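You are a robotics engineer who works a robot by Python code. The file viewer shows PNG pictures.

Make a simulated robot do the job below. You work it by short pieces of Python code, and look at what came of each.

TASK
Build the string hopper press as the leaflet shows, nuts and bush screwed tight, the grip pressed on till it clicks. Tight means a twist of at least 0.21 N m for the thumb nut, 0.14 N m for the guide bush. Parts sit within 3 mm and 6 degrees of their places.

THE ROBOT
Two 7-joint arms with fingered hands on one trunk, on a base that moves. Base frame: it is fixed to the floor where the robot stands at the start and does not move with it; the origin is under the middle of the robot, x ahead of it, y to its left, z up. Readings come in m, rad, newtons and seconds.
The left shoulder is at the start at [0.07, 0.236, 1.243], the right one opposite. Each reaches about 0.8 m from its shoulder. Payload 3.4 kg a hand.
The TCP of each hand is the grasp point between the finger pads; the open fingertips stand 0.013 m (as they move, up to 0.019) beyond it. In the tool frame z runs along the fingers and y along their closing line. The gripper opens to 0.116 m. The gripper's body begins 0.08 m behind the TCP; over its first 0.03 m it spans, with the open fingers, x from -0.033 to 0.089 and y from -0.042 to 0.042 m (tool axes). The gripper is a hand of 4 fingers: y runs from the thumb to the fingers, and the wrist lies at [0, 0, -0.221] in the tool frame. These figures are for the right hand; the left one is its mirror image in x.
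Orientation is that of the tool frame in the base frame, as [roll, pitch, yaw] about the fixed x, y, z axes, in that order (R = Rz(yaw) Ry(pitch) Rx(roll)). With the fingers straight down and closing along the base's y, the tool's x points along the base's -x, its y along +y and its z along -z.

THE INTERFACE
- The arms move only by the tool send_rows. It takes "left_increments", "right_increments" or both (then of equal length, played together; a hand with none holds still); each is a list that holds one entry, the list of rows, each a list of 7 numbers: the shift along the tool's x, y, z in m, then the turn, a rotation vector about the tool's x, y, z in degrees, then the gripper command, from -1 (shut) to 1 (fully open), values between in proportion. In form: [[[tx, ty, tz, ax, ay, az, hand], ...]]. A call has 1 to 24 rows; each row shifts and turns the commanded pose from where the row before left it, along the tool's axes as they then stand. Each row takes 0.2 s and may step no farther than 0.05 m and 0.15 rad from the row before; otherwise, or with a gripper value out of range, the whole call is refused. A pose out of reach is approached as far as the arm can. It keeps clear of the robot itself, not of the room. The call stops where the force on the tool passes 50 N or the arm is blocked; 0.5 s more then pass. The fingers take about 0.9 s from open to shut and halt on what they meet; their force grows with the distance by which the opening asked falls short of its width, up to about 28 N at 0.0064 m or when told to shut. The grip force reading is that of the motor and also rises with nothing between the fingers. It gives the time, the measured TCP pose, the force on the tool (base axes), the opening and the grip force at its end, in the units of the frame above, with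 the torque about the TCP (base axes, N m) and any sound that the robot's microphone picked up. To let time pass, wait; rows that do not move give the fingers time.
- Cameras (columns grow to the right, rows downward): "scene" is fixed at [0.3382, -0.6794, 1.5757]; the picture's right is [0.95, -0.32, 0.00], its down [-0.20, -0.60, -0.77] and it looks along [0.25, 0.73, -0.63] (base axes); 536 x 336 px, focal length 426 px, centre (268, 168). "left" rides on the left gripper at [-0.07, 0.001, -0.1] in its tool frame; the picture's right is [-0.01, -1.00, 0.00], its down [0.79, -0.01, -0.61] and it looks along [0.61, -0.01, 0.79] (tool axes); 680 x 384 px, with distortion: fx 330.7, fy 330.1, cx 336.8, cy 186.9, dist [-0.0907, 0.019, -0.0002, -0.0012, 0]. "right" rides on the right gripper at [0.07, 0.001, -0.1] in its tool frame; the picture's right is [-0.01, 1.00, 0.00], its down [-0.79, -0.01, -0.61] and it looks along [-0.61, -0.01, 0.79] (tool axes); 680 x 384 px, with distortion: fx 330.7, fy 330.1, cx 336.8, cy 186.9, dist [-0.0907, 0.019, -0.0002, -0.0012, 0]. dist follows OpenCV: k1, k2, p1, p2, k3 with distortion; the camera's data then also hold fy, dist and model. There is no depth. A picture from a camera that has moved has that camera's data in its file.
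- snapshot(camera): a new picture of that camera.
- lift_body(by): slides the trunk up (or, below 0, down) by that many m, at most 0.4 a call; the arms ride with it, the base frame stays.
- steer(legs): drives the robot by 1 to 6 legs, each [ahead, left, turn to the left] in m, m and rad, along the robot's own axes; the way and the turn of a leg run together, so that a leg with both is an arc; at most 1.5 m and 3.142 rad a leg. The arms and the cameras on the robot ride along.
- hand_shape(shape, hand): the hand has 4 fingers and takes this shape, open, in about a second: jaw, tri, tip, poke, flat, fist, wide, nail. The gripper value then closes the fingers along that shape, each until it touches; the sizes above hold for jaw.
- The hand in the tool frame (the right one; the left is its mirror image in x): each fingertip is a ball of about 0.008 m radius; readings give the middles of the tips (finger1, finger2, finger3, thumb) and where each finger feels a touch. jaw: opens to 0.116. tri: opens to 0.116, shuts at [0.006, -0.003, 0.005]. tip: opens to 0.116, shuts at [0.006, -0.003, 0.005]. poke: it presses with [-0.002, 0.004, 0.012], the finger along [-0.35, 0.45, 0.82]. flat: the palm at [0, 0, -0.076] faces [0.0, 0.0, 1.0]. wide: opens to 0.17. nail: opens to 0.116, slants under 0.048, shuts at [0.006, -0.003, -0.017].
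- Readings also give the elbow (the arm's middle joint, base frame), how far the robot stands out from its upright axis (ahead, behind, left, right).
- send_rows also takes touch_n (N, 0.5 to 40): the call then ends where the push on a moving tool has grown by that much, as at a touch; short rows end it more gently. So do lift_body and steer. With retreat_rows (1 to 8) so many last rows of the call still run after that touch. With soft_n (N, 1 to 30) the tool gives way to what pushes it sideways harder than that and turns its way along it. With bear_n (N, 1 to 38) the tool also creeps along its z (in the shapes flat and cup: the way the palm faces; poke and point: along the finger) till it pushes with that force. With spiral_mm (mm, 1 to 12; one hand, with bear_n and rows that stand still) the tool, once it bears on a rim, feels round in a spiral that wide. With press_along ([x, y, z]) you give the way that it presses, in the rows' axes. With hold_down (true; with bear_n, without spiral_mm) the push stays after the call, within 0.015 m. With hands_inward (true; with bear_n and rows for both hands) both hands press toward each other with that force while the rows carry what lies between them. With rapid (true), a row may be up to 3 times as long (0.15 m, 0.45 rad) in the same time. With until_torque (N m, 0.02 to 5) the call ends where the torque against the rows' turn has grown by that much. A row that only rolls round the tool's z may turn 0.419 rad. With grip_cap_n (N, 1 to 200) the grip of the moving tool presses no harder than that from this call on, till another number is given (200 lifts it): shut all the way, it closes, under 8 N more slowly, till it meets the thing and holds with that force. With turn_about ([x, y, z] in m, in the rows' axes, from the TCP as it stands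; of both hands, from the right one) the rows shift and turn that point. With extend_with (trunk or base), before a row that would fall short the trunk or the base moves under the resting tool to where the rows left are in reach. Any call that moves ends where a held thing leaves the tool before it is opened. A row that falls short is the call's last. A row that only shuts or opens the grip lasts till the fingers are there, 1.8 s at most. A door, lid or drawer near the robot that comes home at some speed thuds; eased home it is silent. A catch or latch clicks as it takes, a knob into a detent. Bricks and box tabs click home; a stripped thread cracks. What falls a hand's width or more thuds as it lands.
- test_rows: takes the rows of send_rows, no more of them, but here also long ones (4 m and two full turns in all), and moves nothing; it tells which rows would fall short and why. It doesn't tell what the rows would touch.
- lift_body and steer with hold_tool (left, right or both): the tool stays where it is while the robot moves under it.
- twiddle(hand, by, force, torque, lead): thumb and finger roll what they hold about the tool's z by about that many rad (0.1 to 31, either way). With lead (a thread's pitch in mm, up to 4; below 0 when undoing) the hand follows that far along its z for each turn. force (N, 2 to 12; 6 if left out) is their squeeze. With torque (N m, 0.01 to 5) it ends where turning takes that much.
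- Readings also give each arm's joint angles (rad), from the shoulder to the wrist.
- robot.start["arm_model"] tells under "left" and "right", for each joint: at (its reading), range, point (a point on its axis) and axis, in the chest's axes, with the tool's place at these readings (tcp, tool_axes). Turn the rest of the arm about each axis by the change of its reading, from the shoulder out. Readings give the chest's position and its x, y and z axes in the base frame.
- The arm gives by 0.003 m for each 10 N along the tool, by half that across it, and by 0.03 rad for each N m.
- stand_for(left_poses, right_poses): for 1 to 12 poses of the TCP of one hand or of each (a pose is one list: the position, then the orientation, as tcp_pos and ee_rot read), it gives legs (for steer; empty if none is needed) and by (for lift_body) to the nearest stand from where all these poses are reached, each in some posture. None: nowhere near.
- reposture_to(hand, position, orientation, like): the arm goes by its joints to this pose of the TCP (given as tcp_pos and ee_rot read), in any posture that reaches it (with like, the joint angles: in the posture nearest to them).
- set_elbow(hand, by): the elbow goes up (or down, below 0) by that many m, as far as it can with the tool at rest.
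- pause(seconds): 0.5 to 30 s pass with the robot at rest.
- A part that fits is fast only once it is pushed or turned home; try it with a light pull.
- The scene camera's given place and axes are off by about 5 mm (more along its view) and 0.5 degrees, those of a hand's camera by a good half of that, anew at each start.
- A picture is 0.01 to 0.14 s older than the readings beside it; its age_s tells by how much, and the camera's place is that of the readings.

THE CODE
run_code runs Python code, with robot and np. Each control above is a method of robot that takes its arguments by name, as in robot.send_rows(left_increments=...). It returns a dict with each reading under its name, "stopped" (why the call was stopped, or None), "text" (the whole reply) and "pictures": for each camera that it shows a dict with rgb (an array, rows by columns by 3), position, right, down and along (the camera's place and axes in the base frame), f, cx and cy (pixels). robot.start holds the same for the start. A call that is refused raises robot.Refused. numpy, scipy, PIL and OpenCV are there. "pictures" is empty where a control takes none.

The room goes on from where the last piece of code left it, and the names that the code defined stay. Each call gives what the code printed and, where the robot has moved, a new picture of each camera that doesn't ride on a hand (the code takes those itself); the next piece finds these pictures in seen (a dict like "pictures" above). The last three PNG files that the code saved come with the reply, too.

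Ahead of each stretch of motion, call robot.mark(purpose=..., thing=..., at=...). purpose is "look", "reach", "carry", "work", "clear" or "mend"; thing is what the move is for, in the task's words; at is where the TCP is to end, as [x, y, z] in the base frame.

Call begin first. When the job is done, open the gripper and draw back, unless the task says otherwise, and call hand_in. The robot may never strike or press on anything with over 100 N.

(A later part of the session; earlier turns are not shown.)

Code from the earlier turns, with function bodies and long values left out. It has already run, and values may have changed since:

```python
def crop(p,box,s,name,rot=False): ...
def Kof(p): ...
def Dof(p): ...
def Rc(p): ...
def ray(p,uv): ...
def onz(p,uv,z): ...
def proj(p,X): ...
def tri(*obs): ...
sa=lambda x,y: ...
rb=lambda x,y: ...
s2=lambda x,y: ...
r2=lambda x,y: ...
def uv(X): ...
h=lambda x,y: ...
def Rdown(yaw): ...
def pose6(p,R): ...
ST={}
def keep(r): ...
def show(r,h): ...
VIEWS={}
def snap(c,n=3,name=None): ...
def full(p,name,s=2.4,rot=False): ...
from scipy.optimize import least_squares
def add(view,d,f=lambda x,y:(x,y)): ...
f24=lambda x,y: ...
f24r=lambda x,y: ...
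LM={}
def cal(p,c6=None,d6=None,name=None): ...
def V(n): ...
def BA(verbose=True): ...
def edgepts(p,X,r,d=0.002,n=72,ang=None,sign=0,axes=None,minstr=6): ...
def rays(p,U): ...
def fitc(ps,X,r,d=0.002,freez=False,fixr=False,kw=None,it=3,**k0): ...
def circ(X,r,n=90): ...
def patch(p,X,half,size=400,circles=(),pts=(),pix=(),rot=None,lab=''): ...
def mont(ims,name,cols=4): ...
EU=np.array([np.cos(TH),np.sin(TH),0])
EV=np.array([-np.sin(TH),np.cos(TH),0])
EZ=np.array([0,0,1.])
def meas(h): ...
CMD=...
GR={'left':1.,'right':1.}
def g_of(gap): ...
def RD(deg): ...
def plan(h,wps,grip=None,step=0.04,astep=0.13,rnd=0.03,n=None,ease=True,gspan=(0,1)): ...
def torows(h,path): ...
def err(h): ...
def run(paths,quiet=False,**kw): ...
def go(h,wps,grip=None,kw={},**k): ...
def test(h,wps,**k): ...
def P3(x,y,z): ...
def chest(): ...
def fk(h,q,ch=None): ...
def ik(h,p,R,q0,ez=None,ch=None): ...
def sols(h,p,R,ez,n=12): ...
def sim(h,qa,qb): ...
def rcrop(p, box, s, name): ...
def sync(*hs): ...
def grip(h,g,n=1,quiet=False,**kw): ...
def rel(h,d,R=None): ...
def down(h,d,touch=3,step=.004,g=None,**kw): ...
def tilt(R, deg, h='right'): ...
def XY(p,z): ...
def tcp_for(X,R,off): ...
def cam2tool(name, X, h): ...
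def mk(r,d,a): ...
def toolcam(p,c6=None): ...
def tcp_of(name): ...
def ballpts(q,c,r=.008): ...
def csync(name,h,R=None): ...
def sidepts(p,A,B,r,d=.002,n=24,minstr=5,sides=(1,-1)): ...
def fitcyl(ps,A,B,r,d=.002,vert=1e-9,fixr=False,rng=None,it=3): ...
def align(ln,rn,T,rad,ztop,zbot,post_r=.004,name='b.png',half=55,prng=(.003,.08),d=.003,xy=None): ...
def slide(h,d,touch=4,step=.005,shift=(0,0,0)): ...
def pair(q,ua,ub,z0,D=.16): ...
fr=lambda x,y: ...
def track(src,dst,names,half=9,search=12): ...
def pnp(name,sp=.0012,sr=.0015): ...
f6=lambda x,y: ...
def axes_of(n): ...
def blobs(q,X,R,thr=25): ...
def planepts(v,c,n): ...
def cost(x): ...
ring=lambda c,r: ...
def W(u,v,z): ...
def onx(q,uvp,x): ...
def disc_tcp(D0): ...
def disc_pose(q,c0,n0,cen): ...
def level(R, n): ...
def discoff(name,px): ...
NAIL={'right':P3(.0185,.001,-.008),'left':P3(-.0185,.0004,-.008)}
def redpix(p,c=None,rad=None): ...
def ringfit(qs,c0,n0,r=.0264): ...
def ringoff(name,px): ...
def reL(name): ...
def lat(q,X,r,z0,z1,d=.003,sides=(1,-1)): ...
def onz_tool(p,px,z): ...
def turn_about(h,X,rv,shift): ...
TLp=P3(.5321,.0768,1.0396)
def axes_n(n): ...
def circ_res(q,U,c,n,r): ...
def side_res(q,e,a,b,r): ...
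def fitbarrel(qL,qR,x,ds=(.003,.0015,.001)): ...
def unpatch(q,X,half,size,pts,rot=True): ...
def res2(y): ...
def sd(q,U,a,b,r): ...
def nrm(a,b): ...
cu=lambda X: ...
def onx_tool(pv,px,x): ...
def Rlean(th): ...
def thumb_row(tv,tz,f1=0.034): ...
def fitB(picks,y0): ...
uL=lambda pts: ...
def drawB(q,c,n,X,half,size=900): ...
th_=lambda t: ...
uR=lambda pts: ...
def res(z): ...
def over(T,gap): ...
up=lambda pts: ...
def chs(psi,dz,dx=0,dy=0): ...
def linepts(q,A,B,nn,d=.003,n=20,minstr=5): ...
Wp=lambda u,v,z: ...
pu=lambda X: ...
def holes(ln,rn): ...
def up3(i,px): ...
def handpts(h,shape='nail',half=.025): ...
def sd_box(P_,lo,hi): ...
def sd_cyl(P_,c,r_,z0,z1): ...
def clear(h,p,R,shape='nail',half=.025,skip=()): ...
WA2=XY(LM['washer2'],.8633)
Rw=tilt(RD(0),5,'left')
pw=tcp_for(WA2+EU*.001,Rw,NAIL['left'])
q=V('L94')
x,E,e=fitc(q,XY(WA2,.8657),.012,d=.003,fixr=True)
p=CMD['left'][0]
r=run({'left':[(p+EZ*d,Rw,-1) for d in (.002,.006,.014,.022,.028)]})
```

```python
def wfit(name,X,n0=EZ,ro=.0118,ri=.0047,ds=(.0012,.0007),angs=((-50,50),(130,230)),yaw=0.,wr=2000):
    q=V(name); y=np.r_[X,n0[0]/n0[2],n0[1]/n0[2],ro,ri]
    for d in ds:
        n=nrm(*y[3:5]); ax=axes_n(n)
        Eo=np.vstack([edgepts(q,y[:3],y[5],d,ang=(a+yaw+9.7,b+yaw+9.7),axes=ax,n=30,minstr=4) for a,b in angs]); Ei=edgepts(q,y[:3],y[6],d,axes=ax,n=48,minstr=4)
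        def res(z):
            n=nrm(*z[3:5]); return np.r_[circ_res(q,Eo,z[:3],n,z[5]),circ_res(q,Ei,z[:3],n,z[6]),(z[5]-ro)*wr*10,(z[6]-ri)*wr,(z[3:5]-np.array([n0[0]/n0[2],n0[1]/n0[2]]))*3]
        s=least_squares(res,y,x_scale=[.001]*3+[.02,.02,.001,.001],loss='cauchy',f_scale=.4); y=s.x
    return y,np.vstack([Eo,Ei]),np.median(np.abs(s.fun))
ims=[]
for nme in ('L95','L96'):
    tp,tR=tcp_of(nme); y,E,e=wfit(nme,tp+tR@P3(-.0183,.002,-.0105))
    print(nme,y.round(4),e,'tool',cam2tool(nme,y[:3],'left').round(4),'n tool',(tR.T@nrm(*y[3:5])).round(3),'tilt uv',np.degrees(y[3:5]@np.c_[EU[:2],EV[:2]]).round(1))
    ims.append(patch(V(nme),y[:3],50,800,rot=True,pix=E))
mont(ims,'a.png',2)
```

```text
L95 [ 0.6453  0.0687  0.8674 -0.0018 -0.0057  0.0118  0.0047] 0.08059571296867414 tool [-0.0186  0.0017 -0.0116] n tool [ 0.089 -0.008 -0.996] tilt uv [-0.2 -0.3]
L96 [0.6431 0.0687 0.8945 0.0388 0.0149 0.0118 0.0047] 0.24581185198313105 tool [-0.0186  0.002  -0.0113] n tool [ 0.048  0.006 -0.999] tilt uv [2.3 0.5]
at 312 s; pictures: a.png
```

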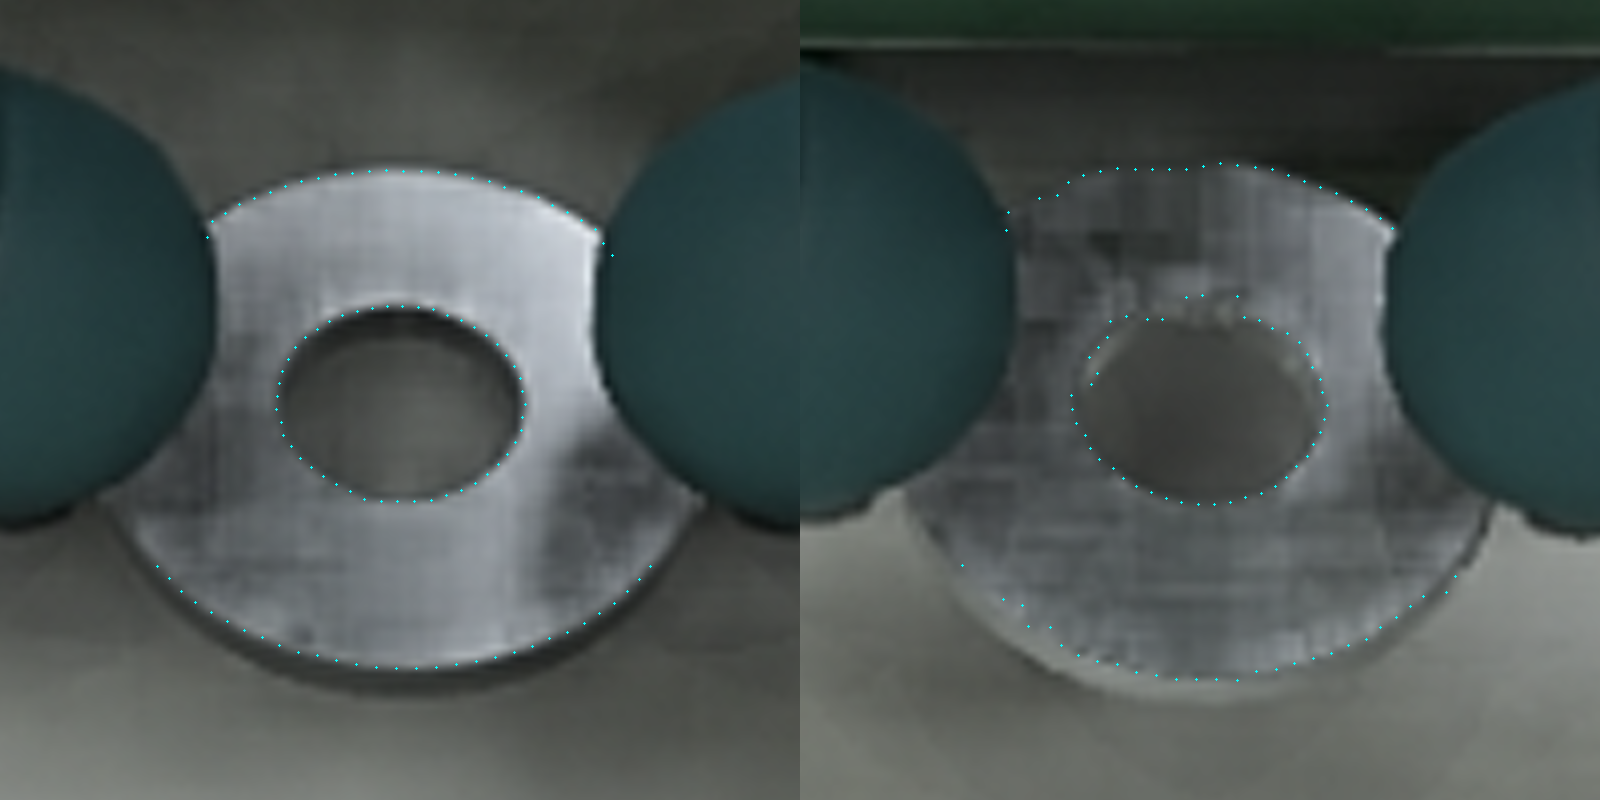

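```python
WT=P3(-.0177,.002,-.010); Rw2=tilt(RD(0),2.5,'left')
pe=tcp_for(TLp+EZ*.006,Rw2,WT); p=CMD['left'][0]
robot.mark(purpose='carry',thing='washer',at=[float(v) for v in pe])
r=go('left',[(XY(p,1.065),Rw2),(pe+EZ*.025,Rw2),(pe,Rw2)],rnd=.025,step=.035)
snap('left',name='L97'); snap('right',name='R97')
mont([patch(V('L97'),TLp,55,800,rot=True),patch(V('R97'),TLp,28,800,rot=True)],'a.png',2)
```

```text
t 314.9 stop: None | left pos [0.5134, 0.0704, 1.0346] rot [3.14, -0.044, -2.975] F [0.6, 0.7, -0.2] M [0.02, 0.04, 0.01] gap 0.0067 gf 5.2 q [1.979, 0.937, -1.606, 2.204, -1.159, 1.658, 0.113]
   > left_touch: [[-0.0189, 0.0125, -0.0093], -, -, [-0.0175, -0.011, -0.0076]]
   > left joints allow a turn about the tool's z of: [3.142, -2.967]
   err mm,mrad [-1.2 -1.4 -1.8] [ 1.5  0.6 -2.8]
at 315 s; pictures: scene, a.png
```

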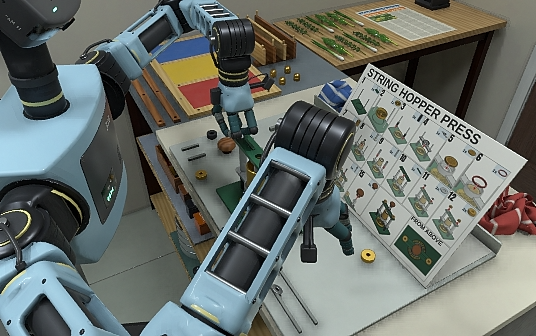

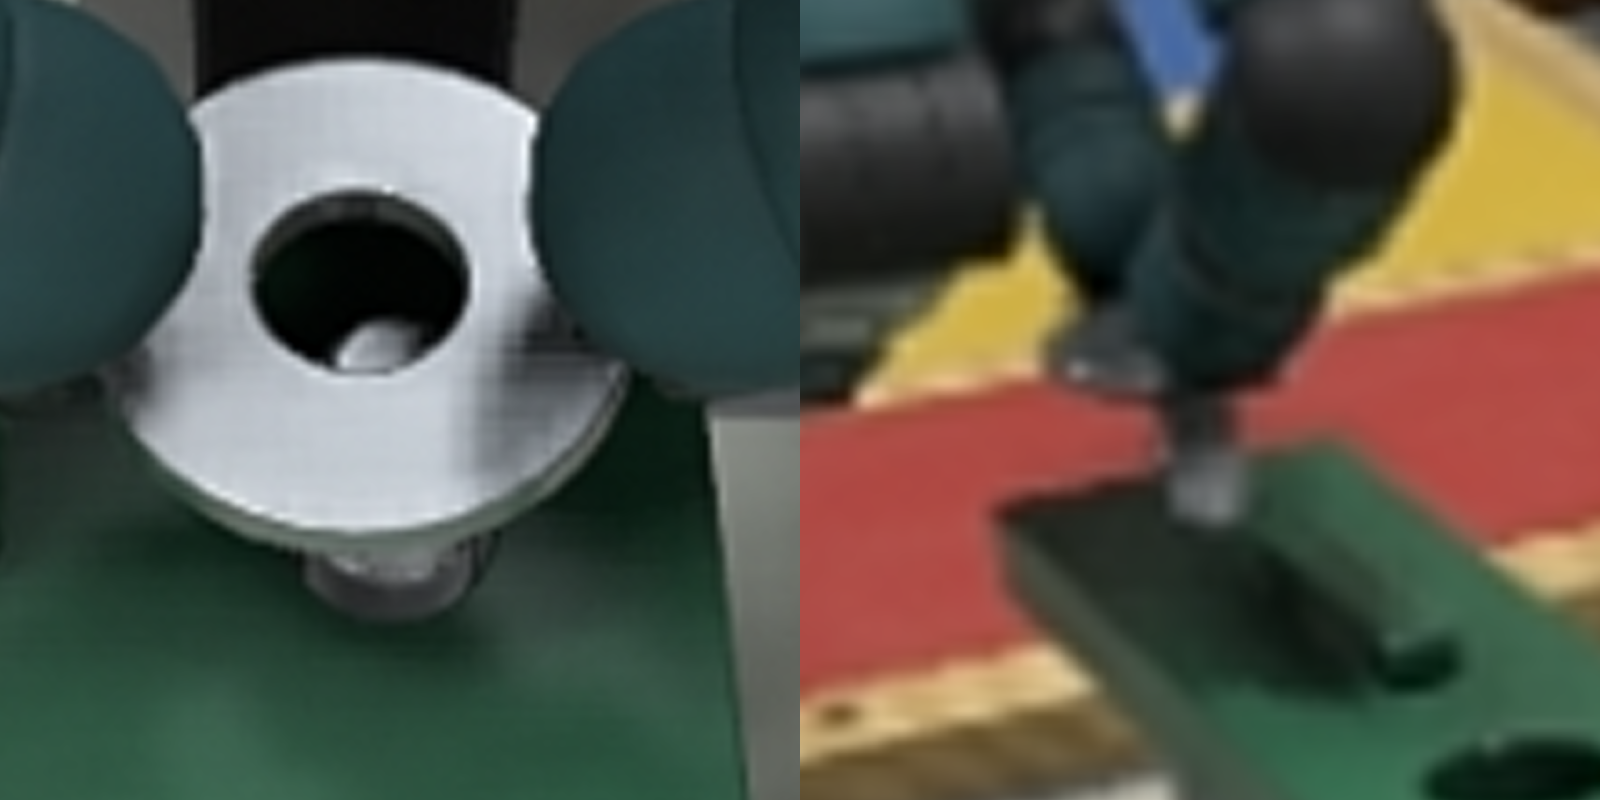

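```python
q=V('L97'); qR=V('R97'); tp,tR=tcp_of('L97')
y,E,e=wfit('L97',tp+tR@WT,ro=.012,ri=.0048); print(y.round(4),e,'tool',cam2tool('L97',y[:3],'left').round(4),'tilt uv',np.degrees(y[3:5]@np.c_[EU[:2],EV[:2]]).round(1))
print('washer',(pu(y[:3])*1000).round(1))
a=unpatch(q,TLp,55,800,[(385,320),(390,622),(303,560),(472,560)])
print('post top far edge',(pu(onz(q,a[0],1.0396))*1000).round(1),'post foot near edge',(pu(onz(q,a[1],1.0265))*1000).round(1),'sides',[(pu(onz(q,k,1.03))*1000).round(1) for k in a[2:]])
# the bar's far edge and end in the same view
U=linepts(q,Wp(.018,.06,1.0265),Wp(.018,.09,1.0265),EU); print('bar far edge',np.mean([pu(onz(q,k,1.0265)) for k in U],0)*1000)
U=linepts(q,Wp(.005,.095,1.0265),Wp(.015,.095,1.0265),EV); print('bar end',np.mean([pu(onz(q,k,1.0265)) for k in U],0)*1000)
b=unpatch(qR,TLp,28,800,np.array([(1046,358),(1168,450),(1243,450),(1200,400)])-[800,0])
for k in b: o,d=ray(qR,k); t=((TLp-o)@EV)/(d@EV); print((pu(o+d*t)*1000).round(1))
full(VIEWS['L97'],'a.png',rot=True)
```

```text
[ 0.5287  0.0743  1.0435  0.0363 -0.0296  0.012   0.0048] 0.1321145657114517 tool [-0.0171  0.0014 -0.009 ] tilt uv [ 1.8 -2. ]
washer [  -3.5   78.1 1043.5]
post top far edge [  -3.9   79.4 1039.6] post foot near edge [   4.4   79.9 1026.5] sides [array([   3. ,   75.8, 1030. ]), array([   3. ,   83.6, 1030. ])]
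bar far edge [  20.3775   75.     1026.5   ]
bar end [  10.       95.9082 1026.5   ]
[ -13.6   80.  1046.2]
[  -3.6   80.  1035.5]
[   3.6   80.  1034.1]
[   0.2   80.  1039.6]
at 315 s; pictures: a.png
```

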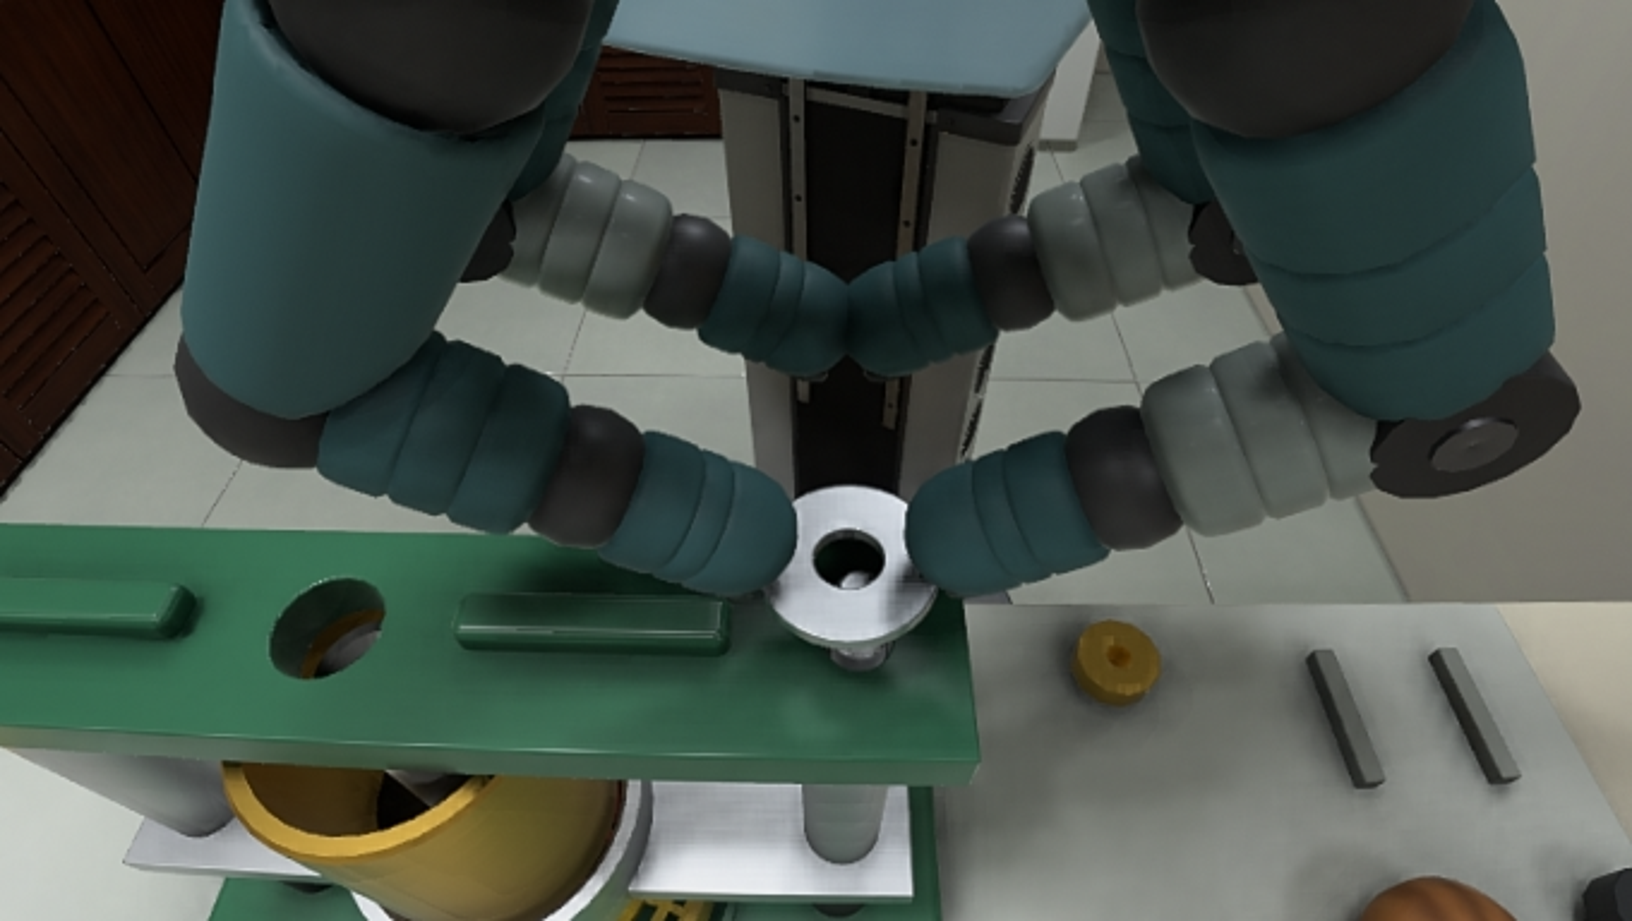

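```python
p=CMD['left'][0]+EU*.0019+EV*.0016
rows=[(p-EZ*d,Rw2,-1) for d in (0,.001,.003,.005,.007,.009,.0105)]
r=run({'left':rows},touch_n=2.5); CMD['left']=(CMD['left'][0],Rw2)
snap('left',name='L98'); snap('right',name='R98')
mont([patch(V('L98'),TLp,55,800,rot=True),patch(V('R98'),TLp,28,800,rot=True)],'a.png',2)
```

```text
t 316.7 stop: None | left pos [0.5153, 0.0728, 1.0261] rot [-3.141, -0.044, -2.974] F [0.0, -0.6, -0.2] M [-0.02, -0.01, 0.01] gap 0.0067 gf 5.5 q [1.962, 0.951, -1.616, 2.213, -1.183, 1.648, 0.105]
   > left_touch: [[-0.0185, 0.0129, -0.0089], -, -, [-0.0179, -0.0117, -0.0081]]
   > left joints allow a turn about the tool's z of: [3.142, -2.967]
   err mm,mrad [-0.9 -0.9  0.2] [-0.6  0.3 -1.7]
at 317 s; pictures: scene, a.png
```

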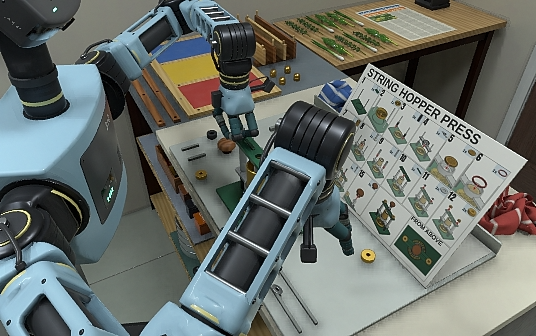

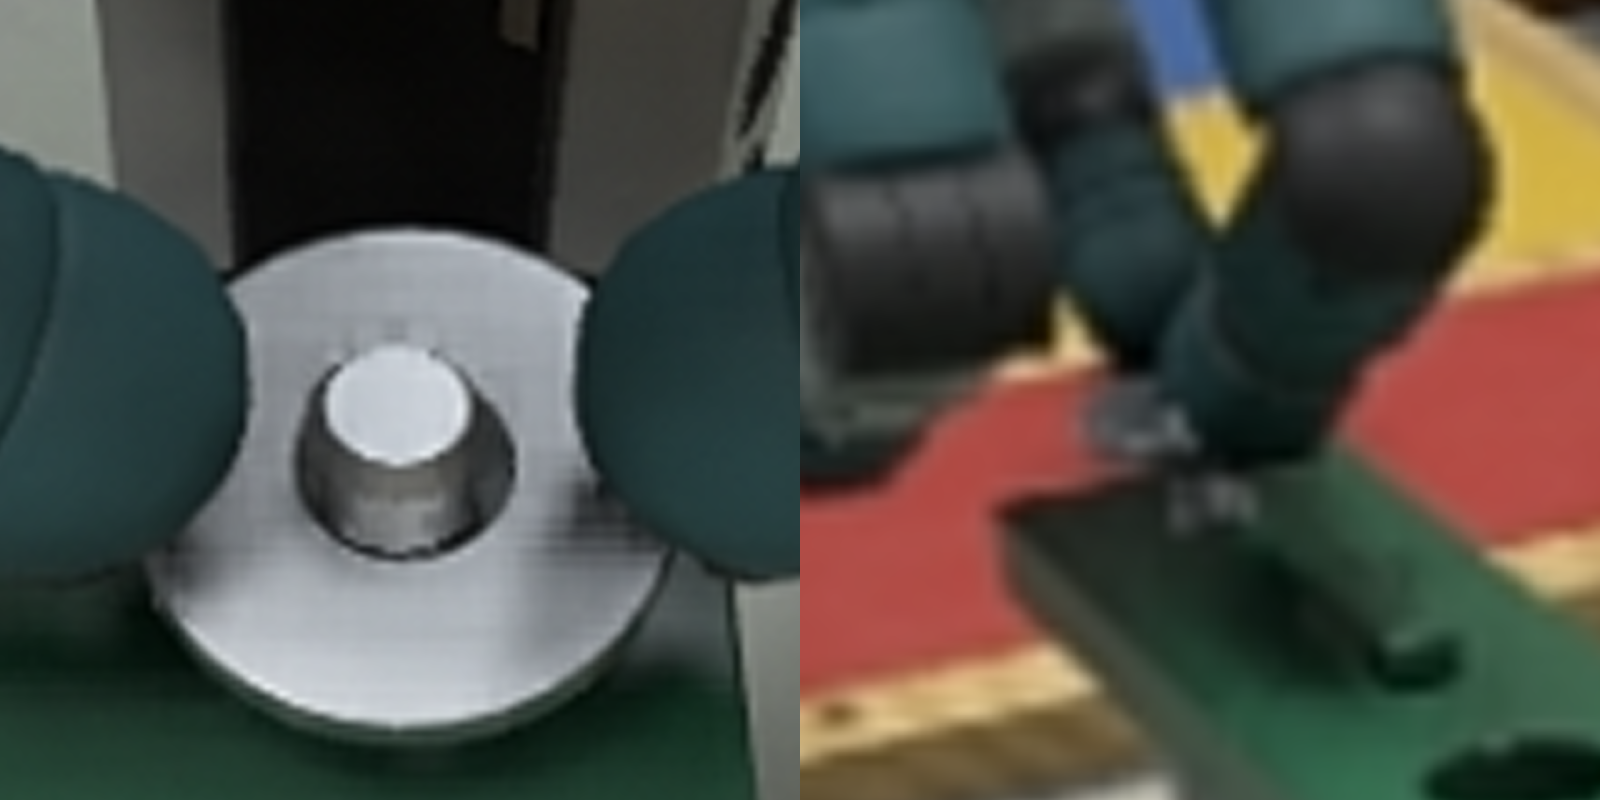

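```python
p=CMD['left'][0]-EV*.0003
robot.mark(purpose='clear',thing='washer',at=[float(v) for v in XY(p,1.07)])
r=run({'left':[(p-EZ*.002,Rw2,-1),(p-EZ*.0025,Rw2,g_of(.026)),(p-EZ*.002,Rw2,g_of(.026)),(p+EZ*.004,Rw2,g_of(.026)),(p+EZ*.02,Rw2,g_of(.03)),(p+EZ*.04,Rw2,g_of(.04))]})
snap('left',name='L99'); snap('right',name='R99')
mont([patch(V('L99'),TLp-EZ*.01,45,800,rot=True),patch(V('R99'),TLp-EZ*.01,28,800,rot=True)],'a.png',2)
for kw in ({},{'turn_about':[-.019,0,0]}):
    try: print(robot.test_rows(left_increments=[[[0,0,0,0,0,23,0]]*2],**kw)['text'])
    except Exception as e: print('ERR',e)
```

```text
t 319.1 stop: None | left pos [0.5171, 0.0718, 1.0661] rot [-3.139, -0.044, -2.974] F [0.3, -0.3, 0.2] M [0.0, -0.03, 0.0] gap 0.0409 gf 0.0 q [2.014, 0.922, -1.548, 2.145, -1.096, 1.728, 0.098]
   > left joints allow a turn about the tool's z of: [3.142, -3.316]
   err mm,mrad [ 0.9 -1.6  0.2] [-2.6 -0.1 -1.6]
every row is in reach
left fingertips at the last pose, as now bent (base frame): [[0.546, 0.082, 1.08], [0.516, 0.105, 1.081], [0.485, 0.063, 1.083], [0.514, 0.04, 1.081]]
every row is in reach
left fingertips at the last pose, as now bent (base frame): [[0.55, 0.097, 1.08], [0.519, 0.119, 1.081], [0.488, 0.078, 1.082], [0.517, 0.055, 1.08]]
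at 319 s; pictures: scene, a.png
```

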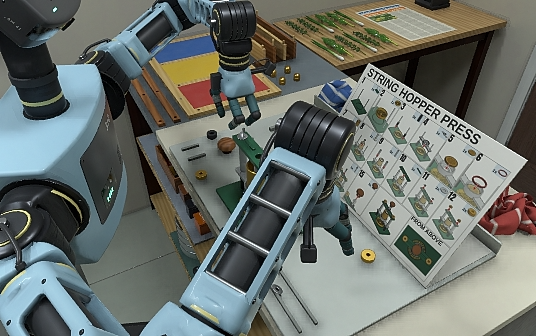

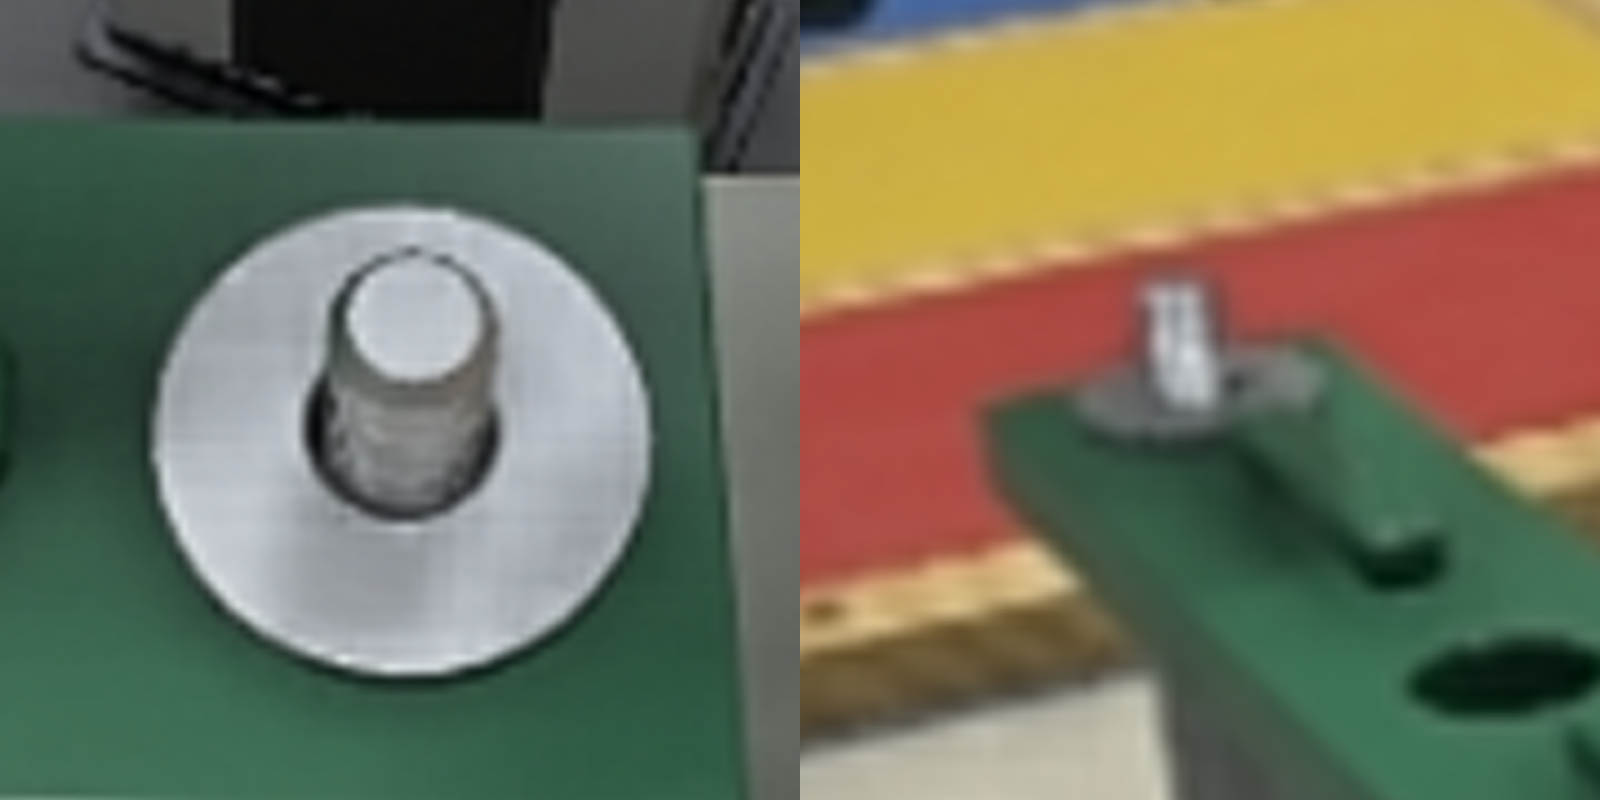

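```python
W1=LM['washer1']
vs=[('R92',22),('L77',18),('L93',24),('R75',22)]
mont([patch(V(n_),W1,h_,800,rot=True,lab=n_) for n_,h_ in vs],'a.png',2)
```

```text
at 319 s; pictures: a.png
```

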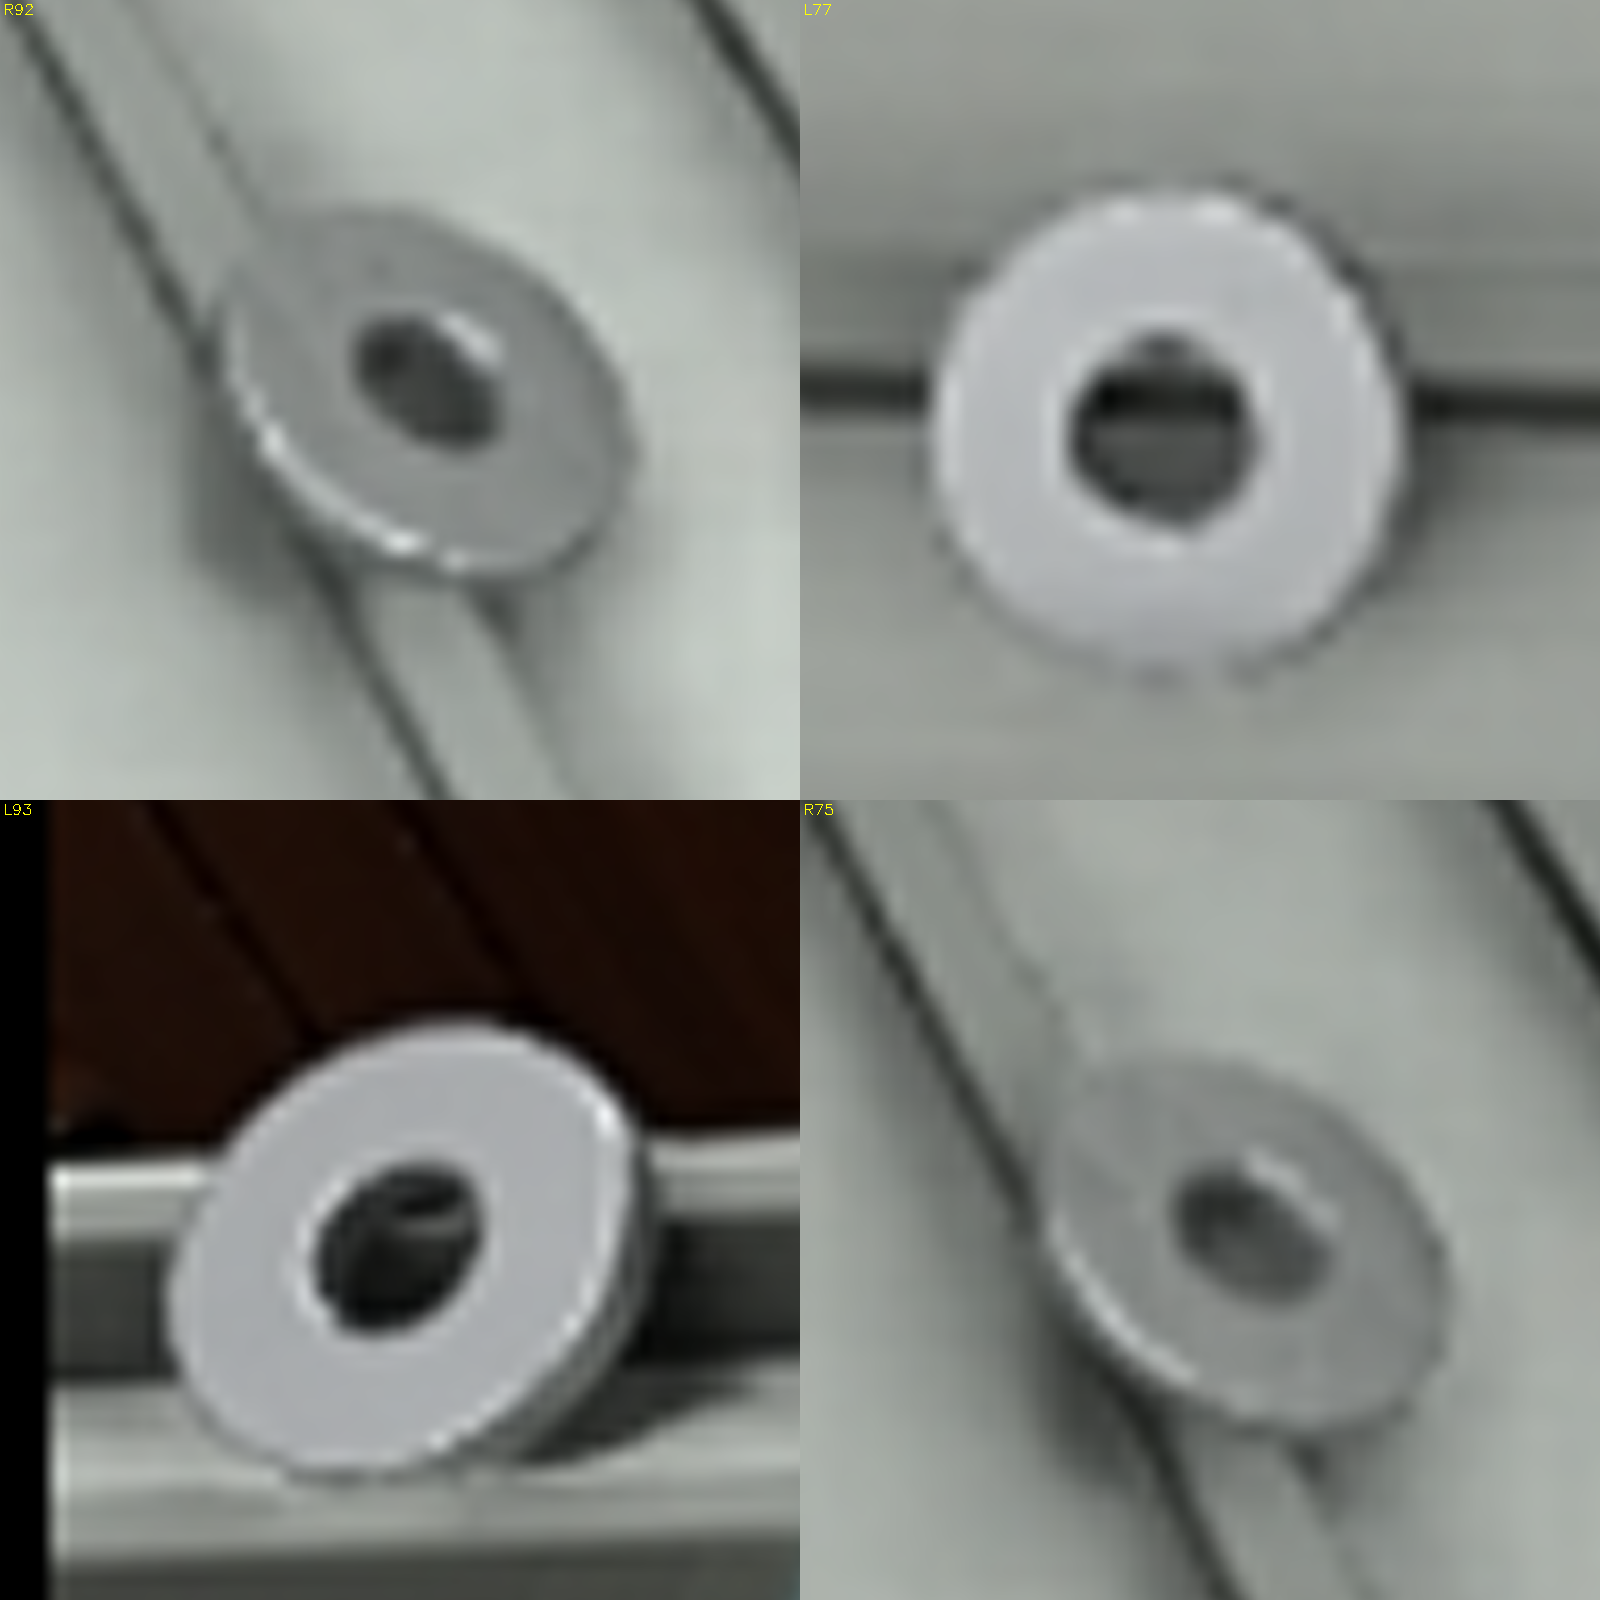

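```python
pk={'R92':(22,(0,0),[(380,207),(500,250),(590,340),(637,460),(590,545),(470,575),(350,520),(260,420),(225,310)]),
    'L77':(18,(800,0),[(1170,185),(1330,255),(1408,430),(1340,610),(1170,675),(1000,600),(930,430),(1000,255)]),
    'L93':(24,(0,800),[(460,1020),(590,1080),(635,1180),(590,1330),(450,1450),(340,1477),(210,1420),(165,1310),(220,1160),(330,1055)])}
O={k:(V(k),unpatch(V(k),W1,h_,800,np.array(pts)-o)) for k,(h_,o,pts) in pk.items()}
def res(z):
    n=nrm(*z[3:5]); return np.concatenate([circ_res(q,U+z[5+2*i:7+2*i],z[:3],n,.012) for i,(q,U) in enumerate(O.values())]+[z[5:]*.6])
s=least_squares(res,np.r_[W1,.6,.1,np.zeros(6)],x_scale=[.001]*3+[.02,.02]+[1]*6); z=s.x; W1c=z[:3]; W1n=nrm(*z[3:5])
print(cu(W1c),'tilt',np.degrees(np.arccos(W1n[2])),W1n@EU,W1n@EV,z[5:].round(1),np.abs(s.fun).max())
q=V('L93'); a=unpatch(q,W1,24,800,np.array([(100,1238),(760,1218),(100,1385),(760,1360),(100,1165)])-[0,800])+z[9:11]
ft=[onz(q,k,.8633) for k in a[2:4]]; print('rail foot',[cu(f) for f in ft])
for k in a[:2]: o,d=ray(q,k); t=((ft[0]-o)@EU)/(d@EU); print('rail top edge',cu(o+d*t))
q=V('L77'); a=unpatch(q,W1,18,800,np.array([(850,375),(1500,385),(850,412),(1500,425),(850,260)])-[800,0])+z[7:9]
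print([cu(onz(q,k,zz)) for k,zz in zip(a,(.8713,.8713,.8633,.8633,.8713))])
print('other rail',cu(onz(V('L77'),f24r(500,797),.8713)))
```

```text
[-0.072  -0.2081  0.8713] tilt 33.67763383818877 0.5544908996611457 0.0056437751485595745 [ 0.1 -0.7 -1.2 -0.4  0.5  0.3] 0.6934288952014178
rail foot [array([-0.0761, -0.2337,  0.8633]), array([-0.0759, -0.197 ,  0.8633])]
rail top edge [-0.0761 -0.2279  0.8706]
rail top edge [-0.0761 -0.1925  0.8702]
[array([-0.0744, -0.2248,  0.8713]), array([-0.0748, -0.1921,  0.8713]), array([-0.0752, -0.2275,  0.8633]), array([-0.0755, -0.1942,  0.8633]), array([-0.0803, -0.2261,  0.8713])]
other rail [-0.0465 -0.2262  0.8713]
at 319 s; pictures: none, as the robot has not moved
```

```python
Rq=tilt(RD(180),33,'right'); print(Rq[:,2],-W1n)
Xn=W1c-W1n*.0026
pq=tcp_for(Xn,Rq,NAIL['right']); pre=pq+W1n*.022
wpsR=[(XY(W(-.02,-.25,0),1.03),tilt(RD(125),20)),(pre+W1n*.04,Rq),(pre,Rq)]
test('right',wpsR)
PARK_L2=(W(-.06,.21,1.09),tilt(RD(105),15,'left'))
test('left',[PARK_L2])
r=robot.hand_shape(shape='nail',hand='right'); keep(r); GR['right']=1.0
robot.mark(purpose='reach',thing='washer',at=[float(v) for v in pre])
pr=plan('right',wpsR,grip=g_of(.034),gspan=(.1,.7)); pl=plan('left',[(CMD['left'][0]+EZ*.02+EV*.03,None),PARK_L2],grip=1.0,n=len(pr)); print(len(pr))
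r=run({'right':pr,'left':pl})
r=robot.hand_shape(shape='tip',hand='left'); keep(r); GR['left']=1.0; print(r['left_fingertips'])
snap('left',name='L100'); snap('right',name='R100')
full(VIEWS['L100'],'a.png',rot=True); full(VIEWS['R100'],'b.png',rot=True)
```

```text
[-0.5369 -0.0918 -0.8387] [-0.5456 -0.099  -0.8322]
every row is in reach
right fingertips at the last pose, as now bent (base frame): [[0.525, -0.285, 0.876], [0.494, -0.29, 0.897], [0.471, -0.16, 0.897], [0.503, -0.155, 0.878]]
left hand would fall short: row 1 (row 1: joint 4 at its end (1 is at the shoulder); short by 0.011 m and 0.14 rad; the last pose is in reach with the trunk moved by -0.05 m; with extend_with the robot looks for a place from which the rows are in reach)
left fingertips at the last pose, as now bent (base frame): [[0.417, 0.206, 1.1], [0.433, 0.173, 1.11], [0.48, 0.194, 1.11], [0.466, 0.227, 1.099]]
19
t 324.8 stop: None | right pos [0.5092, -0.2195, 0.902] rot [3.138, 0.58, 0.166] F [0.3, 0.6, 0.5] M [0.02, 0.01, 0.04] gap 0.0343 gf 0.1 q [1.676, 0.382, -1.895, 1.405, -1.11, 1.794, -0.988]
   > left hand out of reach, approached as far as the arm can: row 18 (row 18: joint 4 at its end (1 is at the shoulder); short by 0.005 m and 0.087 rad)
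   > left joints allow a turn about the tool's z of: [4.538, -1.396]
   > right joints allow a turn about the tool's z of: [4.189, -2.094]
   err mm,mrad [ 8.6  0.6 11.2] [-3.6  3.5 -1.3]
t 324.8 stop: None | left pos [0.4538, 0.1904, 1.0912] rot [-3.131, -0.249, -1.254] F [0.1, 0.0, -0.2] M [0.04, 0.02, 0.0] gap 0.1156 gf 0.1 q [2.25, 1.662, -1.456, 2.508, -0.925, 1.806, 1.559]
   > left hand out of reach, approached as far as the arm can: row 18 (row 18: joint 4 at its end (1 is at the shoulder); short by 0.005 m and 0.087 rad)
   > left joints allow a turn about the tool's z of: [4.538, -1.396]
   > right joints allow a turn about the tool's z of: [4.189, -2.094]
   err mm,mrad [ 2.2 -6.8  1.2] [  15.7   -4.9 -111.6]
[[-0.0191, 0.0661, 0.0051], [0.0194, 0.0662, 0.0053], [0.0196, -0.0653, 0.0055], [-0.0177, -0.0657, 0.0056]]
at 326 s; pictures: scene, a.png, b.png
```

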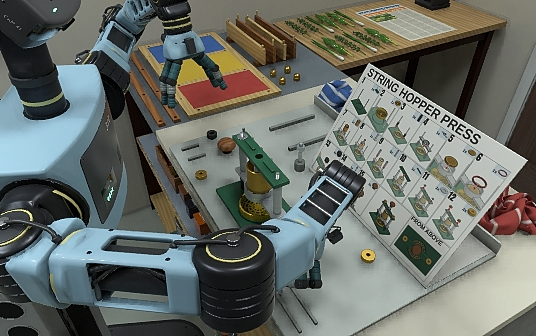

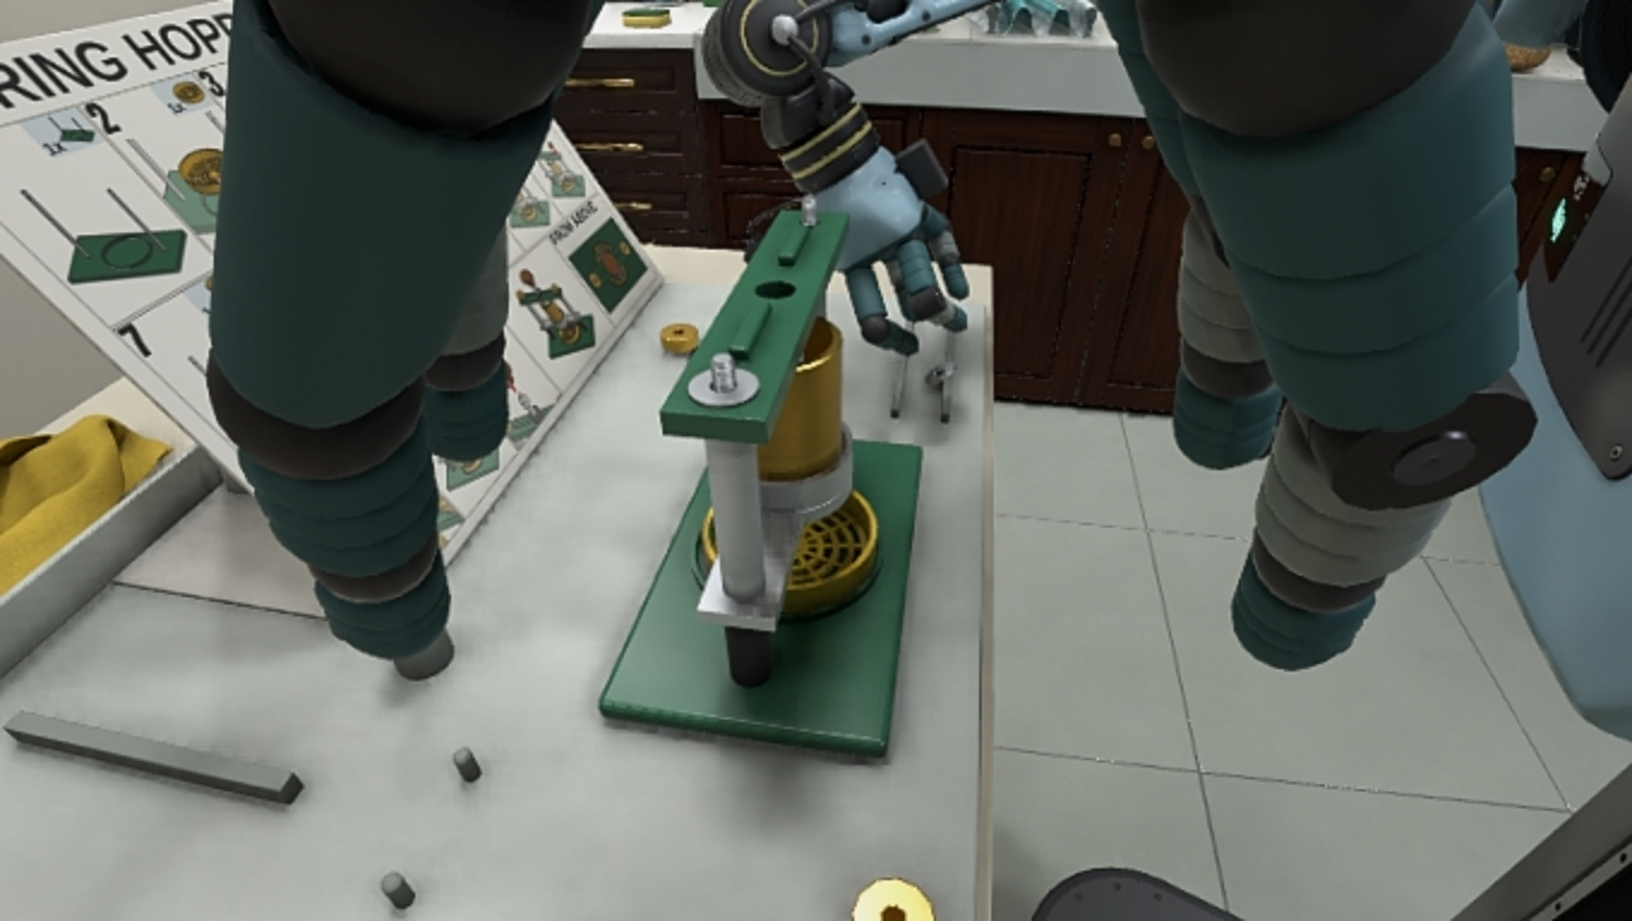

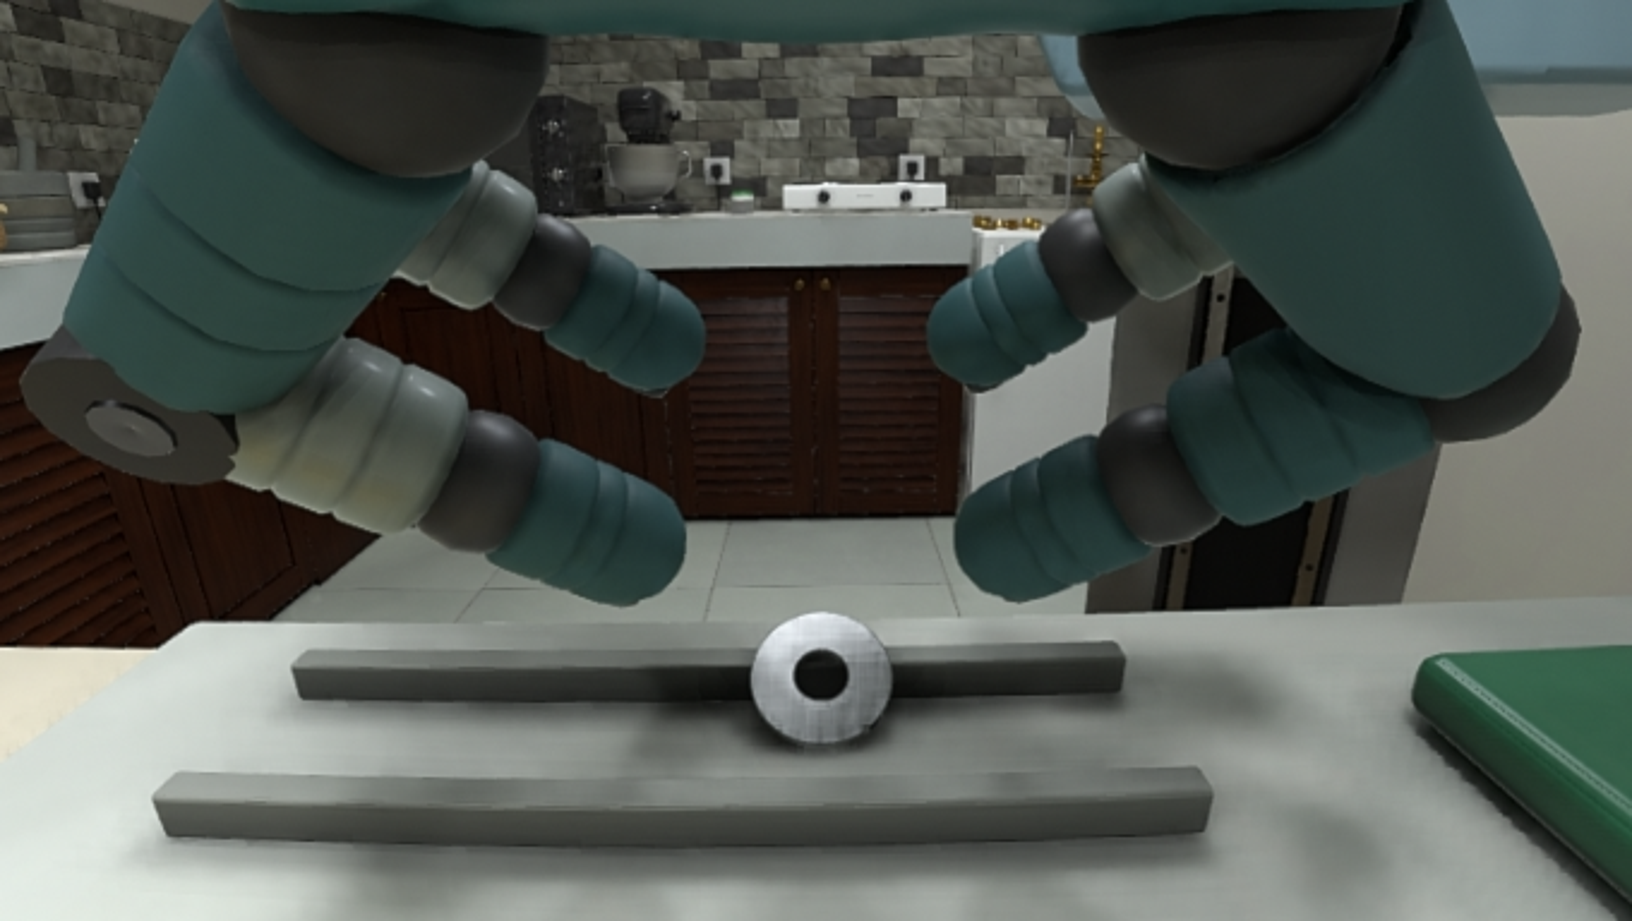

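```python
CMD['right']=pr[17][:2]; print(CMD['right'][0],meas('right')[0]); print(pl[17][0],meas('left')[0]); sync('left')
y,E,e=wfit('R100',W1c,n0=W1n,ro=.012,ri=.0048,ds=(.003,.0012,.0007),angs=((0,180),(180,360)))
tp,tR=tcp_of('R100'); print(cu(y[:3]),e,'tool',cam2tool('R100',y[:3],'right').round(4),'n tool',(tR.T@nrm(*y[3:5])).round(3))
print(ST['right_fingertips'])
mont([patch(V('R100'),y[:3],45,800,rot=True,pix=E)],'a.png',1)
```

```text
[ 0.5071 -0.2189  0.9007] [ 0.5093 -0.2195  0.902 ]
[0.4527 0.1955 1.0899] [0.4538 0.1904 1.0912]
[-0.0714 -0.2087  0.8714] 0.1237590677594675 tool [0.0184 0.0009 0.0247] n tool [-0.041  0.02  -0.999]
[[0.019, 0.0249, -0.0176], [-0.0191, 0.0247, -0.0166], [-0.0188, -0.0259, -0.0164], [0.0189, -0.0245, -0.0171]]
at 326 s; pictures: a.png
```

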